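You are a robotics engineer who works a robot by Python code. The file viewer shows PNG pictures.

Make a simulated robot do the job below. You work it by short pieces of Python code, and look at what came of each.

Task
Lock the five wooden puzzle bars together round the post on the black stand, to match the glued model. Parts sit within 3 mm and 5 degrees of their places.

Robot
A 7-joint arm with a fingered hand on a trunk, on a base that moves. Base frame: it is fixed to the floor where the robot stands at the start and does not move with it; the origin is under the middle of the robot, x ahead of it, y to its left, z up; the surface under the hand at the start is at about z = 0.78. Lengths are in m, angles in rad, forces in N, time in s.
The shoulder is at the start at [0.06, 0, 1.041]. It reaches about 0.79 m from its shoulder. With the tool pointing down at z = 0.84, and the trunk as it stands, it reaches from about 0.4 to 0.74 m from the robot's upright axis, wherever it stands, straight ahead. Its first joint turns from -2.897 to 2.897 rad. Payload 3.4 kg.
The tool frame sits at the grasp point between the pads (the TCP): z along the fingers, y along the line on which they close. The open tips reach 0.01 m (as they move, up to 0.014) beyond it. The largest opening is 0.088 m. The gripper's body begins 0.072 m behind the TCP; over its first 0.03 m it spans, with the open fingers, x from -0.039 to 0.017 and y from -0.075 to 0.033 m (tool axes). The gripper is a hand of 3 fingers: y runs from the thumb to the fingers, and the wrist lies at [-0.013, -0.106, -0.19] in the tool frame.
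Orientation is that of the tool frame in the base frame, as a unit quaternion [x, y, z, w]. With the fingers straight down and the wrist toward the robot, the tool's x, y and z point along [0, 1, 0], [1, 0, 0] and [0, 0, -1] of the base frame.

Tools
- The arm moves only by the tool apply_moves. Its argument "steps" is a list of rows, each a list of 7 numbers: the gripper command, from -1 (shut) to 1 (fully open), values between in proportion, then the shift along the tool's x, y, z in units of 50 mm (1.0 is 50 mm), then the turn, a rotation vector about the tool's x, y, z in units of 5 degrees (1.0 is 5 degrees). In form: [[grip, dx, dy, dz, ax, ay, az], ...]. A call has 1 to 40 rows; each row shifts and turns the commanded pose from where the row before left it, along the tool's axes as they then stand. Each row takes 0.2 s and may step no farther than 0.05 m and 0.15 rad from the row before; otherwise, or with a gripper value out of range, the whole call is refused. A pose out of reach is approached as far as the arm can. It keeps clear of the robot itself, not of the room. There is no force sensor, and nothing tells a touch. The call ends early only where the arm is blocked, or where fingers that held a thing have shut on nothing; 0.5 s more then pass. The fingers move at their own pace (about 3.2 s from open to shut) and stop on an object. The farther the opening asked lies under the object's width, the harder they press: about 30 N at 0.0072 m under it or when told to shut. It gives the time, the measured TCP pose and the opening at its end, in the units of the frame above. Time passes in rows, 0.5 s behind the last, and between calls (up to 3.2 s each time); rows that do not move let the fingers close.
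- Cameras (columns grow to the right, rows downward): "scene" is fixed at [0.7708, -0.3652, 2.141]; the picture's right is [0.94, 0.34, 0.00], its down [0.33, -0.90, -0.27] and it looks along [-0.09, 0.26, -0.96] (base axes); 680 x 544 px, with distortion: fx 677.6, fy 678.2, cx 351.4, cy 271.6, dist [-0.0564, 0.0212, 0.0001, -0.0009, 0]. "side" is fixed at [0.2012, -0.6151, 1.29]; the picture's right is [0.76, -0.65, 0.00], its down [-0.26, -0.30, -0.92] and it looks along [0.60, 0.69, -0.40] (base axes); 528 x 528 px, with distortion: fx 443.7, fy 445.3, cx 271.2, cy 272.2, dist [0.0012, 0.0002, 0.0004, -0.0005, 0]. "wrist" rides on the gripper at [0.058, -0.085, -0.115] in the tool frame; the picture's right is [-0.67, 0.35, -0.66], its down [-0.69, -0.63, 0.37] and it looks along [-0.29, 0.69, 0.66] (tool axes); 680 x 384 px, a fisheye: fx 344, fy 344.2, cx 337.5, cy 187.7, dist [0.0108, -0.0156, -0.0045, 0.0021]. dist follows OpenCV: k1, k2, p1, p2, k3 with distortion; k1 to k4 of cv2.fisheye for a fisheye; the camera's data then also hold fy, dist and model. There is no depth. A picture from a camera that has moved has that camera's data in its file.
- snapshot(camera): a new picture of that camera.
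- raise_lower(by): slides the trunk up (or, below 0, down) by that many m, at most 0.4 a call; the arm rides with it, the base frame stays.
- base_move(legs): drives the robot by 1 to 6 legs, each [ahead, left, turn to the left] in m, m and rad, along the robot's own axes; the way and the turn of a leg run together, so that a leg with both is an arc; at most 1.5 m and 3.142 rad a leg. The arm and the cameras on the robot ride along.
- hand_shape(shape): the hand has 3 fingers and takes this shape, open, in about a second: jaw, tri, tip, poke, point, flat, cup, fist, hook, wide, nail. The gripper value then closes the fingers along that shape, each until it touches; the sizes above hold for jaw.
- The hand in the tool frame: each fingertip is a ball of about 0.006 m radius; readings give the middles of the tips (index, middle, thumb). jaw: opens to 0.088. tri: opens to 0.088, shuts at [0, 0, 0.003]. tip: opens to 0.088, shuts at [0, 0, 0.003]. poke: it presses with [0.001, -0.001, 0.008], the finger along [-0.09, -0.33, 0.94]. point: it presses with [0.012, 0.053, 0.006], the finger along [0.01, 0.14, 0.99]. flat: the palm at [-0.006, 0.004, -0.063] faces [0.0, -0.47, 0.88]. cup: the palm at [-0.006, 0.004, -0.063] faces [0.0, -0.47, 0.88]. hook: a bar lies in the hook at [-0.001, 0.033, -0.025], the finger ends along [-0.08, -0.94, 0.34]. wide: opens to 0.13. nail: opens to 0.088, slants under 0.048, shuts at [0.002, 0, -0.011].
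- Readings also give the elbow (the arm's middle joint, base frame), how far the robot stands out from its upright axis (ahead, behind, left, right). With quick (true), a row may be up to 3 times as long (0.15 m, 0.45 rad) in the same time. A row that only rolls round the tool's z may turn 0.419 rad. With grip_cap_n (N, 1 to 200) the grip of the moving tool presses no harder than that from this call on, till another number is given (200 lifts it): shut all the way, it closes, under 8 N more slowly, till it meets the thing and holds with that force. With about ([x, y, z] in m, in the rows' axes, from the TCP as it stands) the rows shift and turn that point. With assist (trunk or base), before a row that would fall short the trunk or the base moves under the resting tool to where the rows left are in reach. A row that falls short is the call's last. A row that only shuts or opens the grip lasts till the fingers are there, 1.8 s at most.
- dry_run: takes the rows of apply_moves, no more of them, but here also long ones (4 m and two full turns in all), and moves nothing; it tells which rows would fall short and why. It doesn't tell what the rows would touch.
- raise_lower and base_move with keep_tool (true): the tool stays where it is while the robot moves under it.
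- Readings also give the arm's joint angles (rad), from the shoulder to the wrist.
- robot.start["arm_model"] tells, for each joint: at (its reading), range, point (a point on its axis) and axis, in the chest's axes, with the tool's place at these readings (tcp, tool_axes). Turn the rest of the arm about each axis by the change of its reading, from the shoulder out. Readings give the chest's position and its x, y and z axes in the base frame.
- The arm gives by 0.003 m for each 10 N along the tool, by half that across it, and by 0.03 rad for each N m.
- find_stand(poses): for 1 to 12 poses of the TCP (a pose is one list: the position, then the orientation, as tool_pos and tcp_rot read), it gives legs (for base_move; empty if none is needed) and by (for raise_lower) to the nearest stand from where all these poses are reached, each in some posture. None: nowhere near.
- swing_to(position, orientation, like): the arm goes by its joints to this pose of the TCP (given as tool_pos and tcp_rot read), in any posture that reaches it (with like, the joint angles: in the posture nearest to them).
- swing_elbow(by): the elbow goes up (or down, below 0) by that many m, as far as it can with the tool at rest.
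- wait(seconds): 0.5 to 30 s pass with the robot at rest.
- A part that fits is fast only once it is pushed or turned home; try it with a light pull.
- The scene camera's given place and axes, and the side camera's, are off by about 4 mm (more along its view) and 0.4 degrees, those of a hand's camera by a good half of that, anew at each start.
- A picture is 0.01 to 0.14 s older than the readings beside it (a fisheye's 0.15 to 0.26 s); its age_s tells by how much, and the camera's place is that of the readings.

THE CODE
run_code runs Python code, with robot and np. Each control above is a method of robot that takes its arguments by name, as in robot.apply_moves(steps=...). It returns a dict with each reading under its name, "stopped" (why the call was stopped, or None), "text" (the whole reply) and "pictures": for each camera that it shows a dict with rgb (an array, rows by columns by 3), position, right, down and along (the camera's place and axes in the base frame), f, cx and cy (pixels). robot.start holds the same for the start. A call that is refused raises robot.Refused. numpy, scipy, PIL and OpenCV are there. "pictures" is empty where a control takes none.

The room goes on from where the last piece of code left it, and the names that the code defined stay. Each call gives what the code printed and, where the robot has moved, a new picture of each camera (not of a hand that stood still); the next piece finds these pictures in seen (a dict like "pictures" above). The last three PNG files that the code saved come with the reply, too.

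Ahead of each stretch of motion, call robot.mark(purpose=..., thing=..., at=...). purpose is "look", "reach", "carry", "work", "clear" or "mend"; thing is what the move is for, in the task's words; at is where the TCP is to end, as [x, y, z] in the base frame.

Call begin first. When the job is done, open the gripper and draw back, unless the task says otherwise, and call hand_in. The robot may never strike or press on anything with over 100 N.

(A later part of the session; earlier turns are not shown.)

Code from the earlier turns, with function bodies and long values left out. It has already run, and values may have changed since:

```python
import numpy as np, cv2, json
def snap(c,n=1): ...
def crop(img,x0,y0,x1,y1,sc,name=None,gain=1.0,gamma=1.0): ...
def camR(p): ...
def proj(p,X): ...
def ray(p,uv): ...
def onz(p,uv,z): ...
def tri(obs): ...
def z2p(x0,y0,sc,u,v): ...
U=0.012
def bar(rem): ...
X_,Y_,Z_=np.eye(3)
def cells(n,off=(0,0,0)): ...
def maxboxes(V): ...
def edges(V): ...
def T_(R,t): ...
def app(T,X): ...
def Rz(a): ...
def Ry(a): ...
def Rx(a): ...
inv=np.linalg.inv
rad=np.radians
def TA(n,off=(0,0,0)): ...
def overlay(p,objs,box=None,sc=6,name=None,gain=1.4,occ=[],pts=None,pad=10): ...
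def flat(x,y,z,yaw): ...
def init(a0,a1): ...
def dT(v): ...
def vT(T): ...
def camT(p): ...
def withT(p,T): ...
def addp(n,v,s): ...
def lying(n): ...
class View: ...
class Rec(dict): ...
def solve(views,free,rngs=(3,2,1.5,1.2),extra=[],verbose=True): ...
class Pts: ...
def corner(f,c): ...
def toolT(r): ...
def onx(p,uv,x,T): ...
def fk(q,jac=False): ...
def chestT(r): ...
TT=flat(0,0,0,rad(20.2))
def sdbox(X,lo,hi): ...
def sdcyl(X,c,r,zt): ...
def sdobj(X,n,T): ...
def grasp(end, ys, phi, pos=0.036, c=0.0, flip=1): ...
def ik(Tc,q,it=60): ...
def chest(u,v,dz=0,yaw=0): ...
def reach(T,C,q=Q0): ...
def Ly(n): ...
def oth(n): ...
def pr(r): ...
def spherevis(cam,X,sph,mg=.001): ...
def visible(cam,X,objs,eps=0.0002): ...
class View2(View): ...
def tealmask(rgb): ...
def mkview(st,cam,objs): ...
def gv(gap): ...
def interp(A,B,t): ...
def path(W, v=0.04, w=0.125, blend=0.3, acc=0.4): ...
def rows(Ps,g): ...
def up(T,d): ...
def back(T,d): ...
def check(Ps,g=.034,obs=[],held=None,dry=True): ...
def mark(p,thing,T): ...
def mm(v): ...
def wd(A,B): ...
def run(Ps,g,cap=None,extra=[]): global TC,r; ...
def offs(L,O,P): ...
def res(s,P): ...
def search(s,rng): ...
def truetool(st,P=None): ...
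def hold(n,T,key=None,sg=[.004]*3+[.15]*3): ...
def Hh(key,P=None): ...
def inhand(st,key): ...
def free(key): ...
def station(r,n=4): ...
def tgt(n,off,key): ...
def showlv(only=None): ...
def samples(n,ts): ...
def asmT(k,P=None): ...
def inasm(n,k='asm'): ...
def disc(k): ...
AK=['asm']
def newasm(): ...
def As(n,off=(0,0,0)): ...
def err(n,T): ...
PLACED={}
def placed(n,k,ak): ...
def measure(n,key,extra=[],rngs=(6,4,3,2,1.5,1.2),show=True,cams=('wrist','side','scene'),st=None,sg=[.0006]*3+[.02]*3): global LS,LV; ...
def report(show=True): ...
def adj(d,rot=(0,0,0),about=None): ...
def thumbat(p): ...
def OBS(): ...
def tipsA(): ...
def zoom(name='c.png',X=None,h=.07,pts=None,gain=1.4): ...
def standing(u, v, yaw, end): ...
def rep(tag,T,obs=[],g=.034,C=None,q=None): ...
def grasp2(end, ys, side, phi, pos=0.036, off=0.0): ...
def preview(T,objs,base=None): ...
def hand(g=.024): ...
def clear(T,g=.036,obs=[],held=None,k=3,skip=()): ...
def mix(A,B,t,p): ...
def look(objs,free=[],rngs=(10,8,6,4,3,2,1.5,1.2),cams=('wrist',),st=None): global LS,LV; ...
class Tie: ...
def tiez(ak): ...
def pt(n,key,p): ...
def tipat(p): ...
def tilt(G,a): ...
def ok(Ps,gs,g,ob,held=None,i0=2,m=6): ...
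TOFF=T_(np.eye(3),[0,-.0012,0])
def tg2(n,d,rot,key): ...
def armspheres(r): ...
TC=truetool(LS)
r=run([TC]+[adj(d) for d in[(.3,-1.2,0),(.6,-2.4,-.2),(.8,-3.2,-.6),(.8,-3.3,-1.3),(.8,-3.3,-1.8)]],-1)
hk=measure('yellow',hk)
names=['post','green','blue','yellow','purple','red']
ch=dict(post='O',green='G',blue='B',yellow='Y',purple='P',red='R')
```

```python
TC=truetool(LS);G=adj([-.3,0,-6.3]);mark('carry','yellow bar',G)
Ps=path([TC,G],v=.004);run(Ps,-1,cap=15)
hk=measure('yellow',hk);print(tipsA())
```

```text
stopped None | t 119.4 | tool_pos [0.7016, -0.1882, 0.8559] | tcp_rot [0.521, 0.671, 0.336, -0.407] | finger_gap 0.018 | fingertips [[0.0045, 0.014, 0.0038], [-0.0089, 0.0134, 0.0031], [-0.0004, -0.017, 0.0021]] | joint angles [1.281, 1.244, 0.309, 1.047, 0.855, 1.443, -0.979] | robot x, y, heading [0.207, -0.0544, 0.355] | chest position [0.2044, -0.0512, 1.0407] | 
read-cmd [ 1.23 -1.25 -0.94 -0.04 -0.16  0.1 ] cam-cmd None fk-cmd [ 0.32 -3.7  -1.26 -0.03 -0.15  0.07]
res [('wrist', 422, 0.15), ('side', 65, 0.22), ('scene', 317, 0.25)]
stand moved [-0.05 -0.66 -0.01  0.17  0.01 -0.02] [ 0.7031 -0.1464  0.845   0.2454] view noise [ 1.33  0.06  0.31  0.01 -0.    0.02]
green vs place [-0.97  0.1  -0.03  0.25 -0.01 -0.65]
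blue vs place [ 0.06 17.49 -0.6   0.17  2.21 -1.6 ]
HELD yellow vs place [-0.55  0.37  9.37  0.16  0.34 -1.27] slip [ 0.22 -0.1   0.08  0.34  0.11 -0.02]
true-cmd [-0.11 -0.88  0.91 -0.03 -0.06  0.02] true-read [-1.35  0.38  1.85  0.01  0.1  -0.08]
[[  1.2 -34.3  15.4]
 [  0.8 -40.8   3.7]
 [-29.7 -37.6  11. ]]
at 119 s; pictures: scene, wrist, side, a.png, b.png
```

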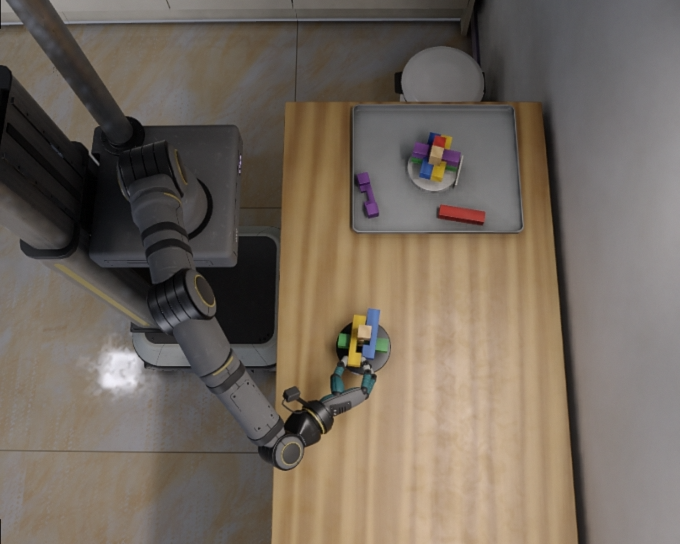

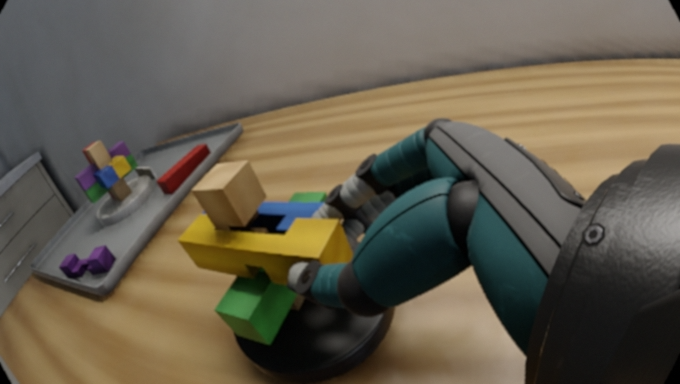

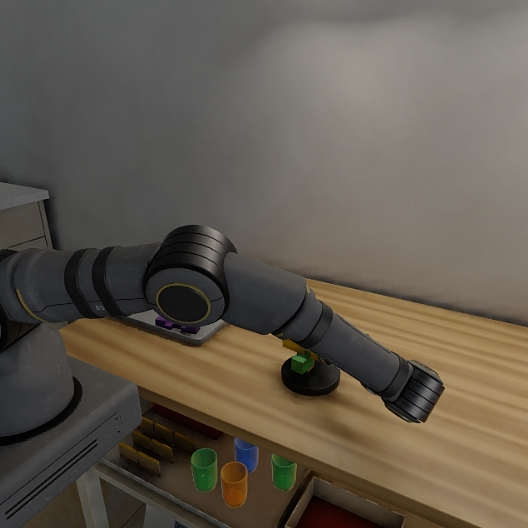

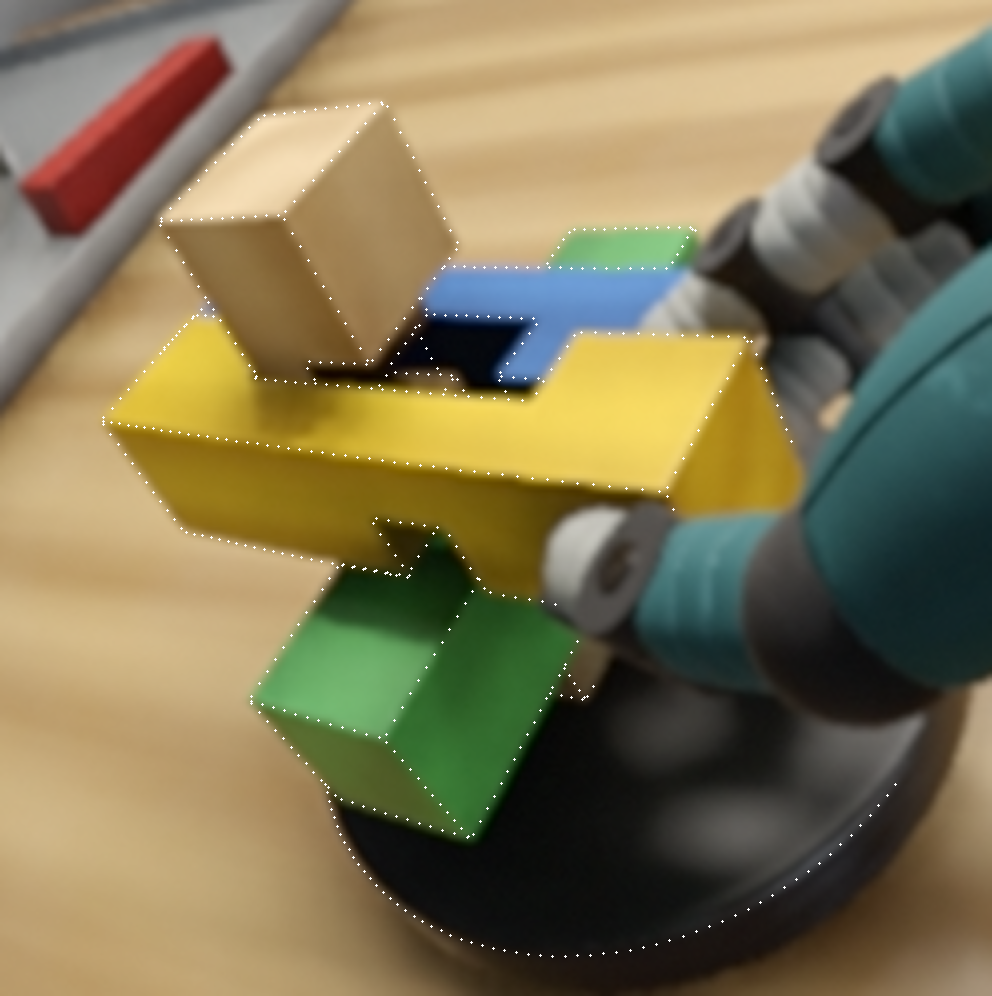

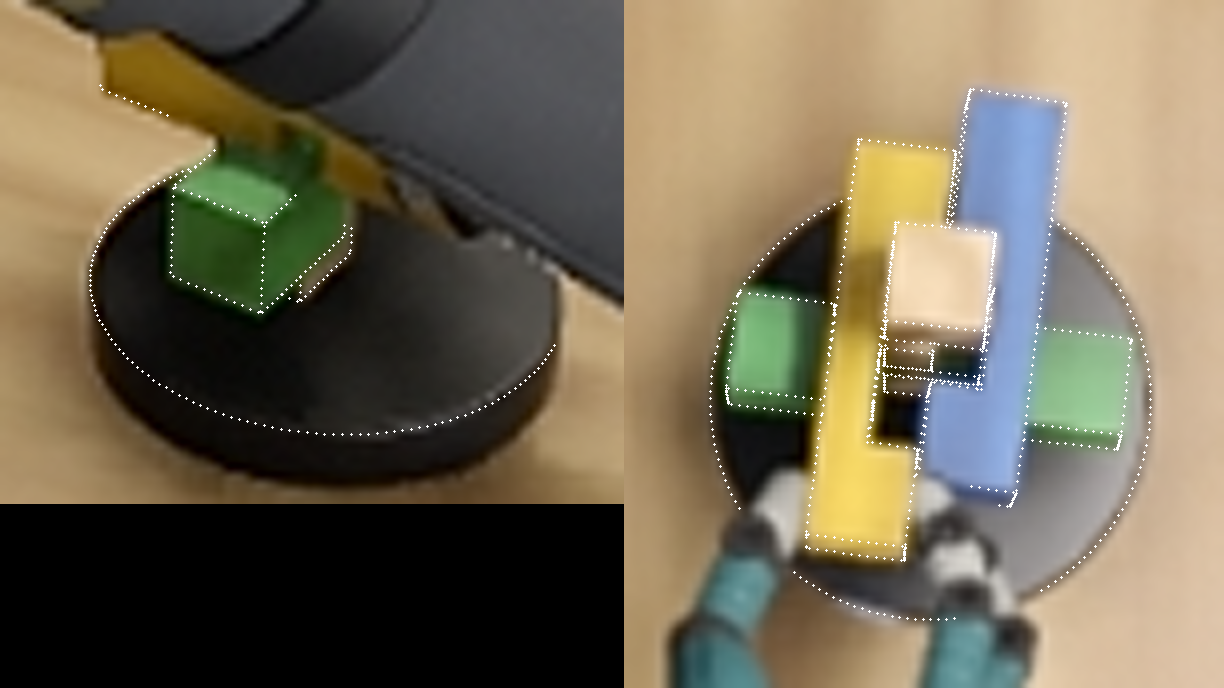

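```python
TC=truetool(LS);mark('clear','yellow bar',TC)
run([TC,TC],gv(.029))
PLACED['yellow']=hold('yellow',TA('yellow',np.array([-.6,.3,0])/1000))
measure(None,None,sg=[.002]*3+[.04]*3);print(tipsA())
```

```text
stopped None | t 120.7 | tool_pos [0.7016, -0.1882, 0.8559] | tcp_rot [0.521, 0.67, 0.336, -0.407] | finger_gap 0.0283 | fingertips [[0.0045, 0.0214, 0.0038], [-0.0088, 0.0203, 0.0022], [0.0004, -0.0219, 0.0017]] | joint angles [1.281, 1.244, 0.309, 1.047, 0.855, 1.443, -0.977] | robot x, y, heading [0.207, -0.0544, 0.355] | chest position [0.2044, -0.0512, 1.0407] | 
read-cmd [ 1.35 -0.38 -1.85  0.03 -0.05  0.02] cam-cmd None fk-cmd [ 0.47 -2.76 -2.12  0.05  0.01  0.01]
res [('wrist', 412, 0.12), ('side', 66, 0.2), ('scene', 324, 0.21)]
stand moved [ 0.12  0.1  -0.    0.12  0.01 -0.02] [ 0.7032 -0.1463  0.845   0.2475] view noise [ 0.07  0.13  1.07  0.02 -0.04  0.04]
green vs place [-0.93  0.02 -0.04  0.94 -0.03 -0.92]
blue vs place [-0.19 17.14 -0.41 -0.46  2.35 -1.82]
yellow vs place [-0.88  0.41 -1.08  0.67  0.38 -0.72]
true-cmd [ 0.13  0.22 -1.45 -0.01  0.03  0.  ] true-read [-1.22  0.59  0.41 -0.04  0.08 -0.01]
[[  8.6 -34.3  14.2]
 [  7.6 -41.6   2.9]
 [-34.7 -37.3  10.4]]
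at 121 s; pictures: scene, wrist, side, a.png, b.png
```

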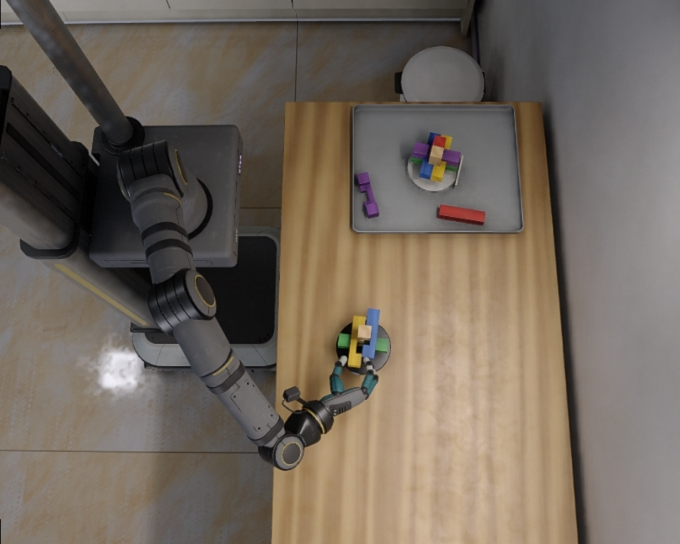

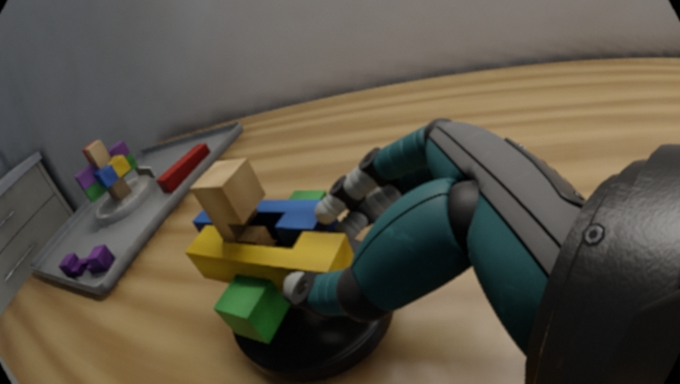

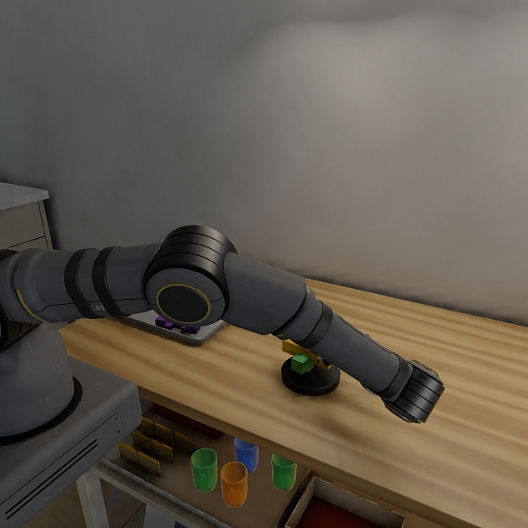

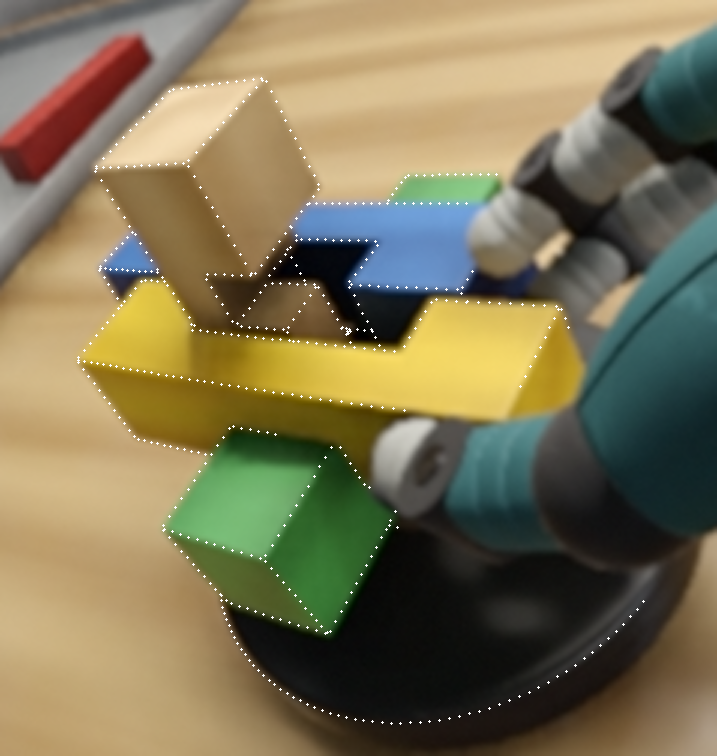

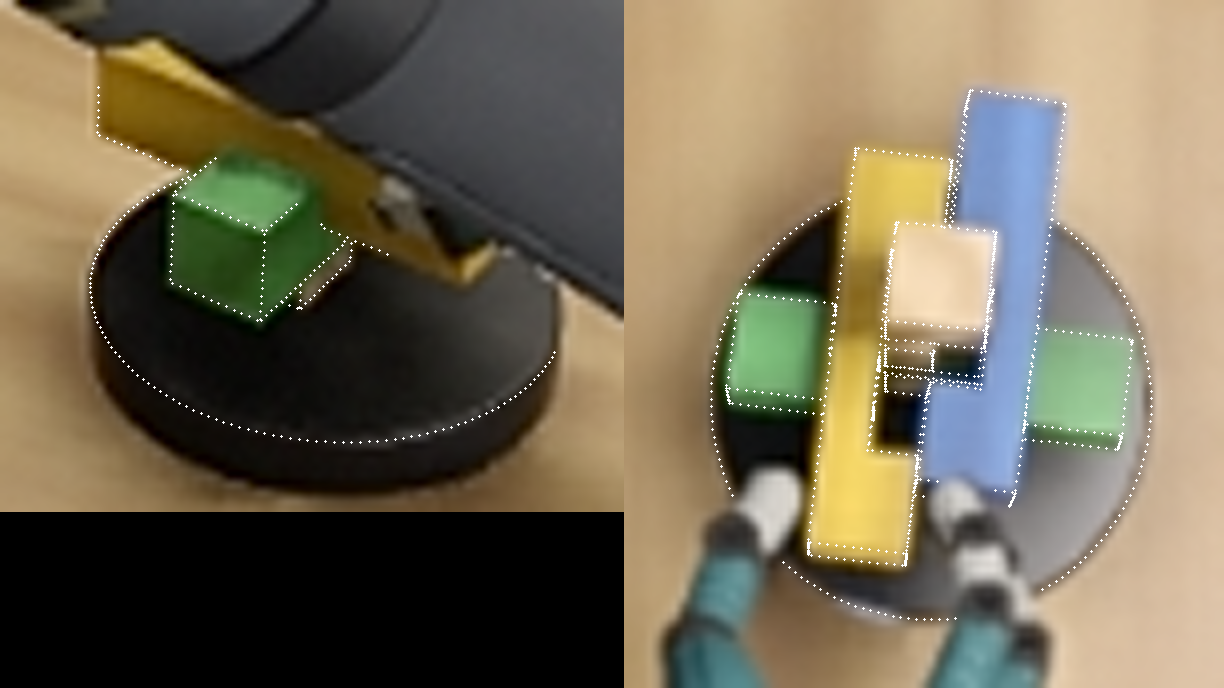

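```python
TC=truetool(LS);A=asmT(AK[-1])
print((inv(A)@TC).round(3));print((inv(TT)@Ly('purple')).round(3));print((inv(A)@Ly('purple')@grasp(1,1,45)).round(3));print(TOFF.round(4))
Rp=Rx(rad(-4))@np.c_[Y_,X_,-Z_];print(Rp.round(2));TH=np.array([-.0088,.0203,.0022])
W=[TC,adj([0,-12,22]),None,None,None]
def asmpose(Rm,p): return A@T_(Rm,np.array(p)/1000)
Pe=tipat([13.5,76,0])
M=interp(TC,Pe,.55);M[:3,3]=app(A,np.array([-10,-12,84])/1000)
M2=interp(TC,Pe,.95);M2[:3,3]=app(A,np.array([-7,84,66])/1000)
W=[TC,adj([0,-12,22]),M,M2,tipat([13.8,84,4]),Pe]
Ps=path(W,v=[.015,.03,.035,.025,.008],blend=[.3,.4,.4,.4,.3]);check(Ps,.029,OBS())
print(clear(tipat([13,53.2,0]),.029,[o for o in OBS() if o[0]!='blue']))
for T in Ps: print((app(inv(A)@T,TH)*1000).round(0),end=' ')
Cc=chestT(r);qn=np.array(r['joint angles']);rep('push',Pe)
```

```text
[[-0.015  1.     0.024 -0.013]
 [ 0.443 -0.015  0.896 -0.039]
 [ 0.896  0.024 -0.443  0.011]
 [ 0.     0.     0.     1.   ]]
[[ 0.252  0.968  0.     0.62 ]
 [-0.968  0.252  0.    -0.056]
 [ 0.     0.     1.     0.797]
 [ 0.     0.     0.     1.   ]]
[[-0.249  0.936 -0.249 -0.01 ]
 [ 0.662  0.353  0.662  0.289]
 [ 0.707 -0.    -0.707 -0.045]
 [ 0.     0.     0.     1.   ]]
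[[ 1.      0.      0.      0.    ]
 [ 0.      1.      0.     -0.0012]
 [ 0.      0.      1.      0.    ]
 [ 0.      0.      0.      1.    ]]
[[ 0.    1.    0.  ]
 [ 1.    0.   -0.07]
 [-0.07  0.   -1.  ]]
16 rows; clearance -1bl 2ye 5ye 17ye 24bl 23po 21po 21po 18po 18po 17po 28po 35bl 17bl 12bl 6bl 3bl
every row is in reach
fingertips at the last pose, as now bent (base frame): [[0.695, -0.058, 0.841], [0.698, -0.072, 0.843], [0.655, -0.074, 0.843]]
[(7, 'yellow'), (25, 'post'), (35, 'green')]
[  8. -42.   3.] [  8. -44.   8.] [  8. -50.  18.] [  8. -49.  31.] [  8. -43.  41.] [  9. -37.  50.] [  9. -30.  59.] [ 10. -21.  67.] [11. -8. 72.] [11.  8. 73.] [12. 30. 71.] [13. 54. 67.] [13. 74. 52.] [14. 80. 30.] [14. 83.  7.] [14. 79.  1.] [13. 76. -0.] push [(46, 'stand'), (47, 'post'), (56, 'table')] w [ 0.51 -0.28  1.04] 0.34 [ 1.19  0.42  0.69  2.23  0.29 -0.02 -0.84]
at 121 s; pictures: scene, wrist, side
```

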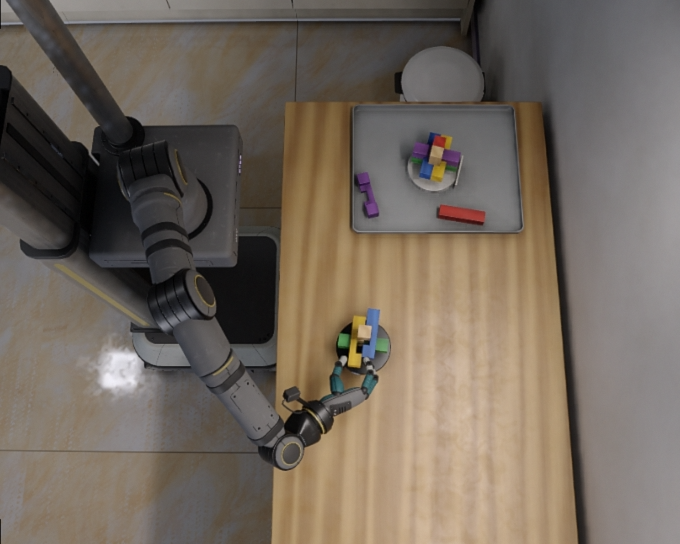

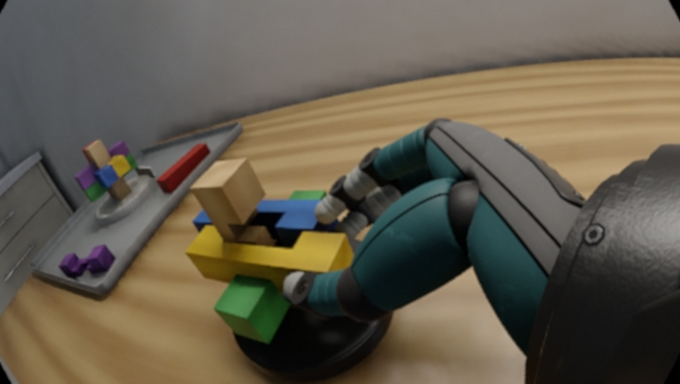

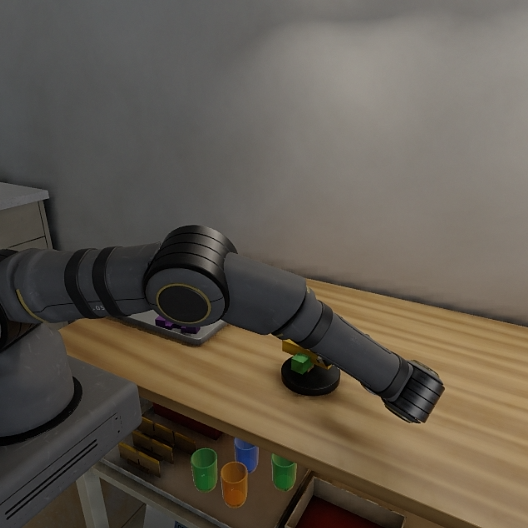

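```python
print([ (np.round(j['range'],2),np.round(j['axis'],2)) for j in (robot.start['arm_model']['joints'] if 'joints' in robot.start['arm_model'] else [])])
def cond(q):
    T0=fk(q);J=np.array([vT(inv(T0)@fk(q+1e-5*np.eye(7)[i]))/1e-5 for i in range(7)]).T;J[3:]*=.2;return np.linalg.svd(J)[1][-1].round(3)
for a in(-15,-8,0,8,15):
    Rp=Rx(rad(-8))@np.c_[Y_,X_,-Z_]@Rx(rad(a));q=rep(str(a),tipat([13.5,76,0]));print(cond(q))
print(cond(qn))
```

```text
[]
-15 [(42, 'stand'), (45, 'table'), (47, 'post')] w [ 0.46 -0.27  1.  ] 0.17 [-0.62  0.99 -1.23  2.39  2.45  1.07 -2.19]
0.076
-8 [(46, 'stand'), (47, 'post'), (50, 'table')] w [ 0.48 -0.27  1.02] 0.23 [ 1.26  0.43  0.73  2.34 -0.1  -0.27 -0.53]
0.042
0 [(46, 'stand'), (47, 'post'), (55, 'table')] w [ 0.51 -0.27  1.04] 0.32 [ 1.03  0.37  0.55  2.25  0.27 -0.07 -0.78]
0.029
8 [(46, 'stand'), (47, 'post'), (55, 'table')] w [ 0.54 -0.27  1.05] 0.42 [ 0.48  0.34  0.01  2.14  0.36  0.15 -0.74]
0.028
15 [(45, 'stand'), (47, 'post'), (54, 'table')] w [ 0.56 -0.27  1.06] 0.53 [ 0.33  0.38 -0.12  2.03  0.13  0.32 -0.47]
0.044
0.058
at 121 s; pictures: none, as the robot has not moved
```

```python
Rp=Rx(rad(-8))@np.c_[Y_,X_,-Z_]@Rx(rad(18))
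Pe=tipat([13.8,75,0])
M=interp(TC,Pe,.5);M[:3,3]=app(A,np.array([-10,-12,86])/1000)
M2=interp(TC,Pe,.9);M2[:3,3]=app(A,np.array([-6,86,72])/1000)
W=[TC,adj([0,-12,22]),M,M2,tipat([14,85,4]),Pe]
Ps=path(W,v=[.015,.03,.035,.022,.006],blend=[.3,.4,.4,.4,.3]);check(Ps,.029,OBS())
print(clear(tipat([13,53.2,0]),.029,[o for o in OBS() if o[0]!='blue']))
if ok(Ps[:-2],gv(.029),.029,OBS(),i0=3,m=6):
    mark('reach','blue bar',Pe);run(Ps,gv(.029));measure(None,None);print(tipsA())
```

```text
17 rows; clearance -1bl 2ye 6ye 17ye 24bl 22po 20po 19po 17po 17po 16po 29po 39bl 22bl 12bl 9bl 5bl 3bl
every row is in reach
fingertips at the last pose, as now bent (base frame): [[0.695, -0.06, 0.84], [0.698, -0.073, 0.844], [0.657, -0.072, 0.856]]
[(8, 'yellow'), (25, 'post'), (34, 'green')]
every row is in reach min clearance 9
stopped None | t 124.5 | tool_pos [0.6792, -0.0665, 0.8525] | tcp_rot [0.612, 0.772, -0.163, -0.043] | finger_gap 0.0285 | fingertips [[0.0045, 0.0214, 0.0038], [-0.0088, 0.0203, 0.0022], [0.0007, -0.0211, 0.0019]] | joint angles [0.469, 0.408, 0.035, 1.977, -0.065, 0.4, -0.304] | robot x, y, heading [0.207, -0.0544, 0.355] | chest position [0.2044, -0.0505, 1.0407] | 
read-cmd [ 1.48 -1.31  0.41  0.34  0.    0.23] cam-cmd None fk-cmd [ 0.25 -1.57 -1.11  0.33  0.07  0.17]
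res [('wrist', 202, 0.15), ('side', 238, 0.13), ('scene', 337, 0.2)]
stand moved [ 0.1  -0.06 -0.01  0.02 -0.02 -0.02] [ 0.7033 -0.1464  0.845   0.2478] view noise [ 2.    0.46 -1.3   0.05  0.06 -0.06]
green vs place [-0.85  0.09 -0.43  0.55 -0.21 -1.25]
blue vs place [-0.08 17.53 -0.73 -0.54  1.65 -2.13]
yellow vs place [-1.09  0.29 -1.17  0.58 -0.18 -0.63]
true-cmd [-0.22  1.98  0.34  0.2   0.07  0.1 ] true-read [-1.7   3.29 -0.08 -0.15  0.07 -0.13]
[[ 14.6  90.   -3.3]
 [ 14.   77.1   0.3]
 [-25.3  88.2  12. ]]
at 124 s; pictures: scene, wrist, side, a.png, b.png
```

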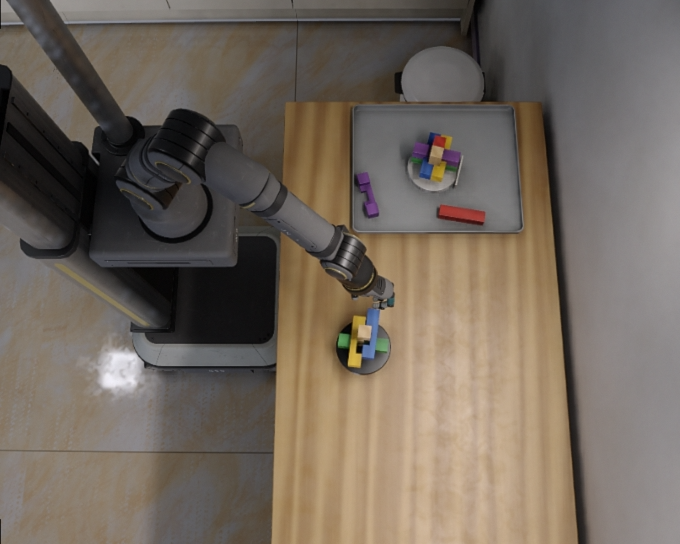

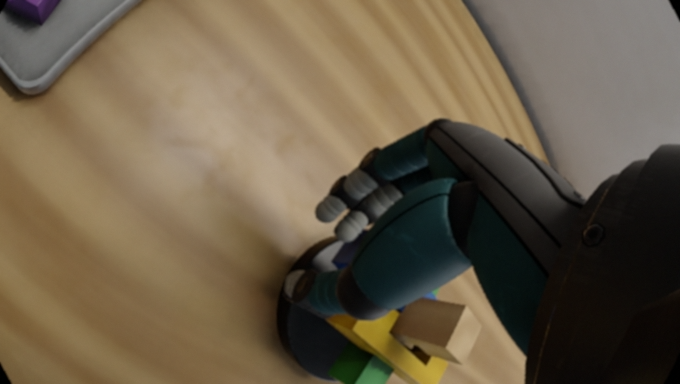

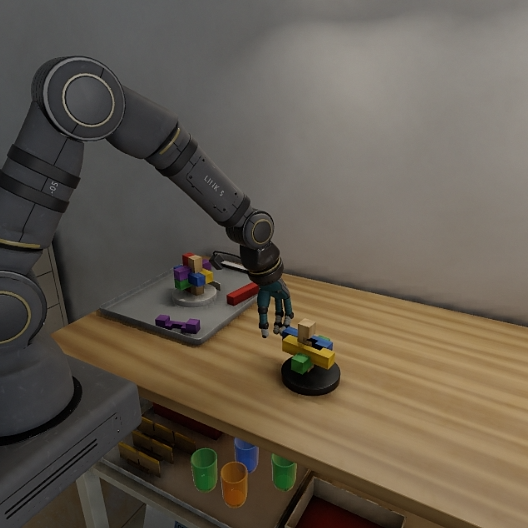

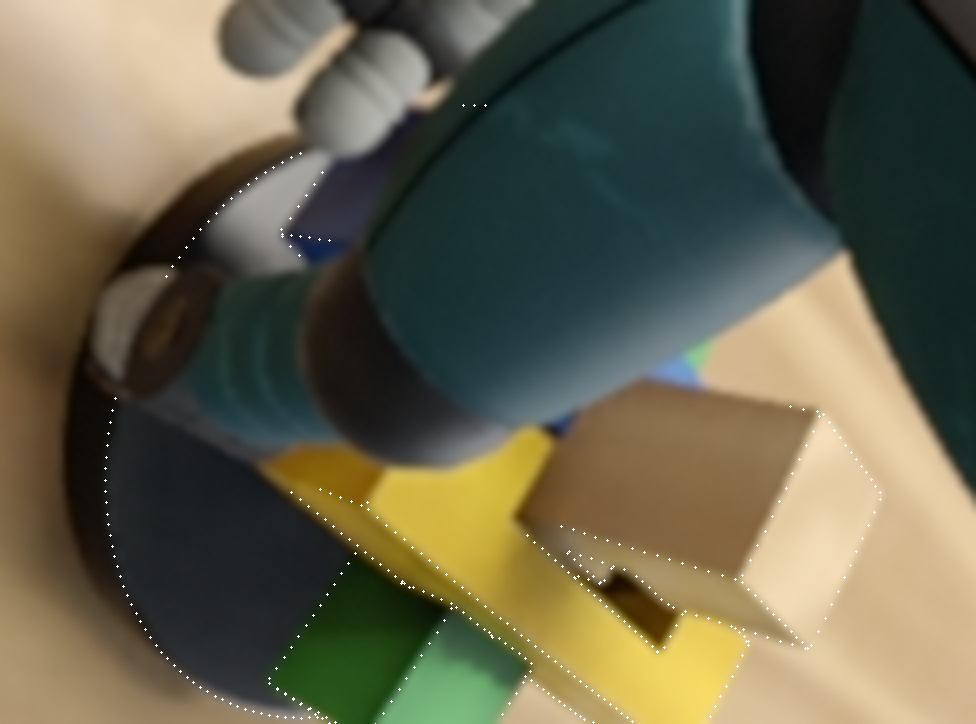

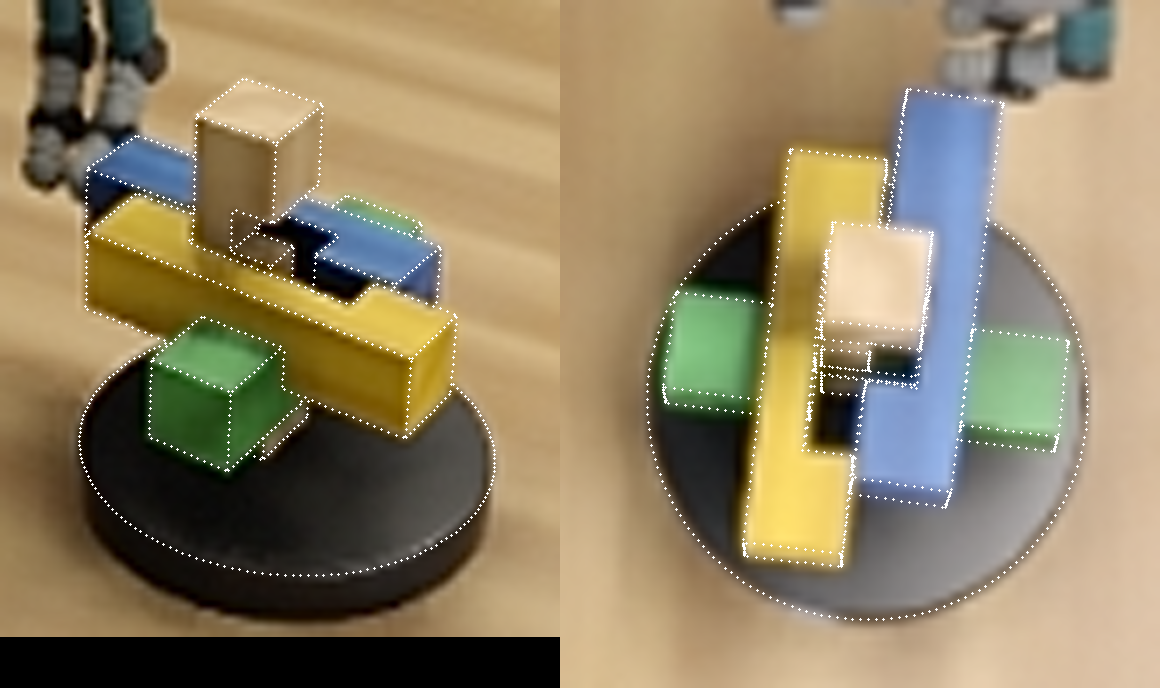

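```python
TC=truetool(LS);G=adj([-1.2,-20,0]);mark('work','blue bar',G)
run(path([TC,G],v=.004),gv(.029))
PLACED['blue']=hold('blue',T_(np.eye(3),[-.0003,-.013,0])@Hh(PLACED['blue']))
measure(None,None,sg=[.002]*3+[.04]*3);print(tipsA())
```

```text
stopped None | t 126.1 | tool_pos [0.6827, -0.0849, 0.8527] | tcp_rot [0.612, 0.772, -0.163, -0.043] | finger_gap 0.0285 | fingertips [[0.0045, 0.0214, 0.0038], [-0.0088, 0.0203, 0.0022], [0.0007, -0.0211, 0.0019]] | joint angles [0.536, 0.424, 0.054, 1.95, -0.04, 0.412, -0.377] | robot x, y, heading [0.207, -0.0544, 0.355] | chest position [0.2044, -0.0506, 1.0407] | 
read-cmd [ 1.45 -2.    0.27  0.15 -0.07  0.13] cam-cmd None fk-cmd [ 0.13 -3.49 -0.95  0.12  0.07  0.07]
res [('wrist', 239, 0.12), ('side', 243, 0.16), ('scene', 343, 0.21)]
stand moved [-0.02  0.01 -0.   -0.1  -0.01 -0.01] [ 0.7033 -0.1463  0.845   0.246 ] view noise [ 1.97 -0.72  0.66  0.04  0.04 -0.03]
green vs place [-0.66 -0.28 -0.42  1.24 -0.46 -1.39]
blue vs place [-0.12  2.1  -1.73  0.89 -0.51 -1.96]
yellow vs place [-0.93  0.12 -1.19  1.43  0.17 -0.48]
true-cmd [-0.2   0.09  0.    0.   -0.03  0.01] true-read [-1.66  2.1  -0.26 -0.15  0.03 -0.12]
[[ 13.1  70.2  -3.3]
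 [ 12.6  57.3   0.3]
 [-26.7  68.3  12. ]]
at 126 s; pictures: scene, wrist, side, a.png, b.png
```

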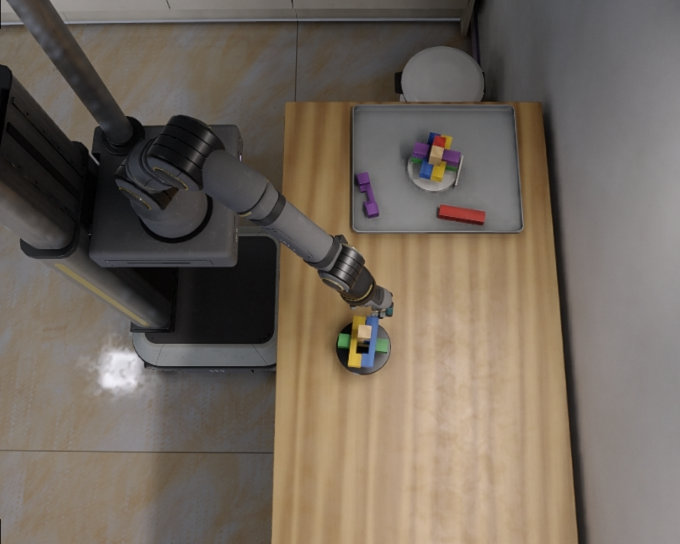

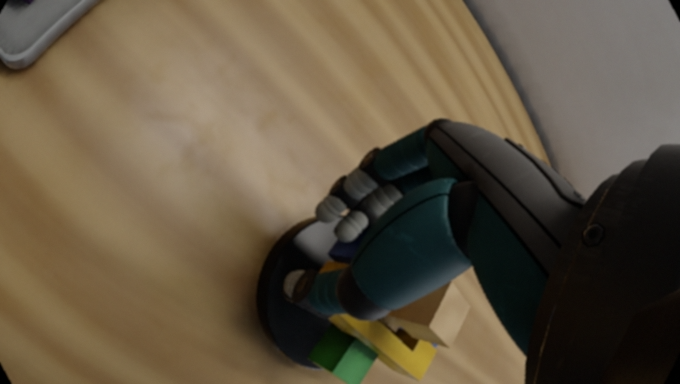

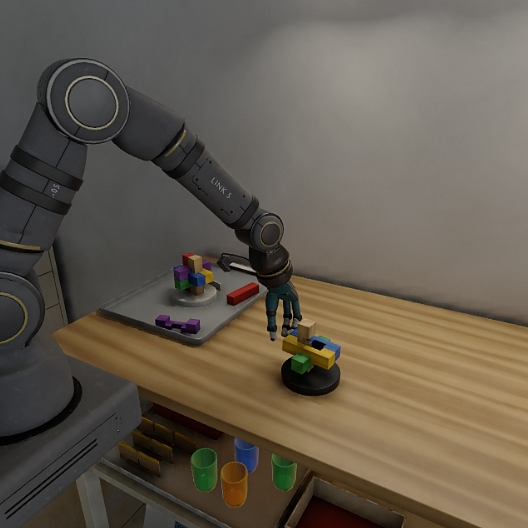

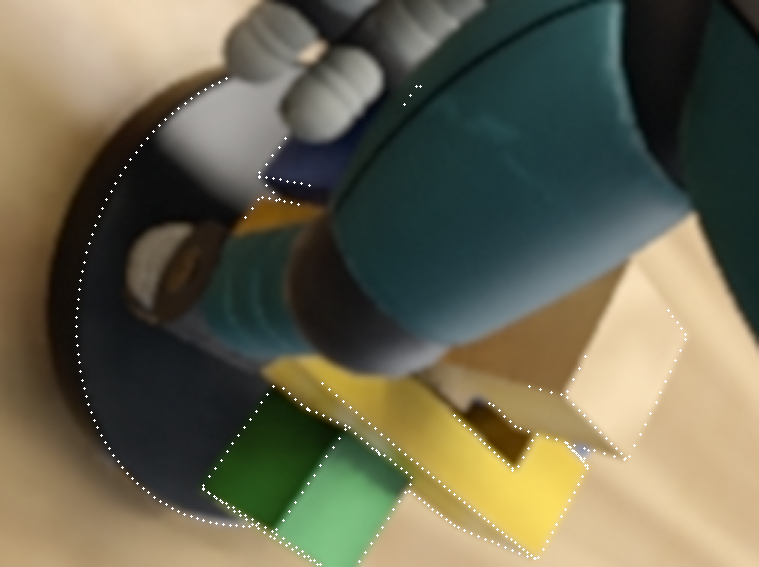

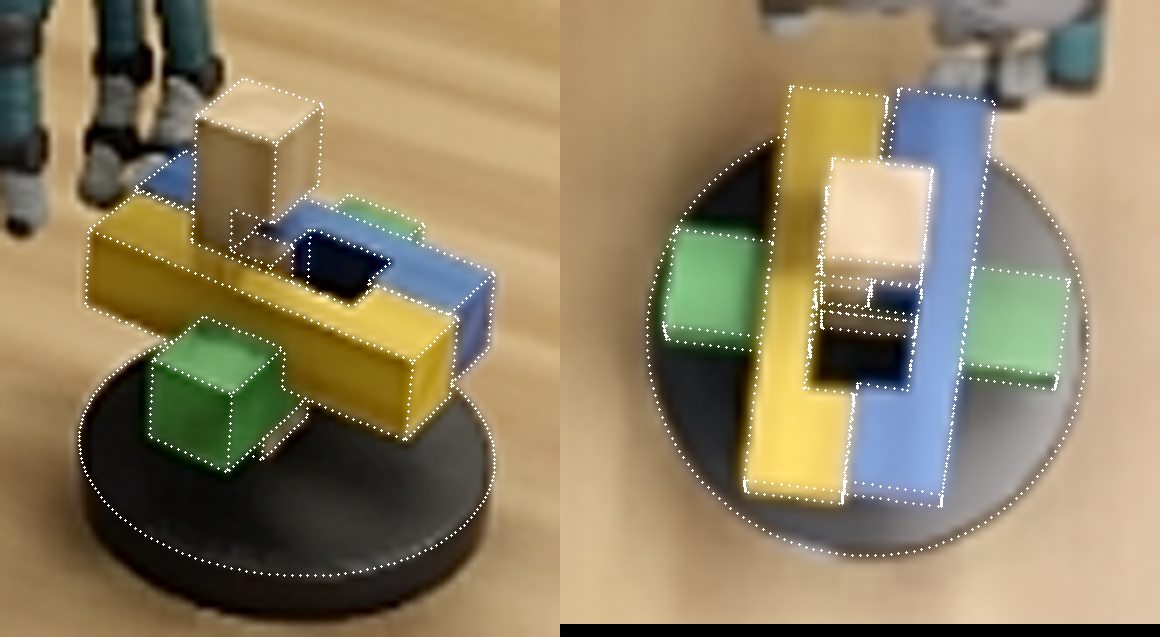

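```python
TC=truetool(LS);G=adj([-1.1,-1.8,0]);mark('work','blue bar',G)
run(path([TC,G],v=.002),gv(.029))
PLACED['blue']=hold('blue',T_(np.eye(3),[-.0002,-.0017,0])@Hh(PLACED['blue']))
measure(None,None,sg=[.001]*3+[.04]*3);print(tipsA())
```

```text
stopped None | t 127.1 | tool_pos [0.6822, -0.088, 0.8527] | tcp_rot [0.612, 0.772, -0.163, -0.043] | finger_gap 0.0285 | fingertips [[0.0045, 0.0214, 0.0038], [-0.0088, 0.0203, 0.0022], [0.0007, -0.0211, 0.0019]] | joint angles [0.546, 0.422, 0.058, 1.948, -0.035, 0.414, -0.387] | robot x, y, heading [0.207, -0.0544, 0.355] | chest position [0.2044, -0.0505, 1.0407] | 
read-cmd [ 1.78 -3.18  0.26  0.15 -0.03  0.12] cam-cmd None fk-cmd [ 1.44 -3.73  0.41  0.19 -0.02  0.03]
res [('wrist', 238, 0.15), ('side', 247, 0.15), ('scene', 334, 0.22)]
stand moved [ 0.06 -0.06 -0.   -0.04 -0.01 -0.01] [ 0.7033 -0.1464  0.845   0.2454] view noise [ 1.56 -1.11 -0.74  0.02  0.07 -0.02]
green vs place [-0.78 -0.29 -0.6   1.14 -0.23 -1.71]
blue vs place [-0.8  -0.6  -1.63  1.3  -0.8  -0.55]
yellow vs place [-0.8   0.43 -1.33  1.29  0.24 -0.45]
true-cmd [ 0.3  -0.98  0.82  0.02 -0.04 -0.01] true-read [-1.48  2.2   0.56 -0.13 -0.01 -0.14]
[[ 12.   67.4  -2.5]
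 [ 11.5  54.5   1.2]
 [-27.9  65.5  12.8]]
at 127 s; pictures: scene, wrist, side, a.png, b.png
```

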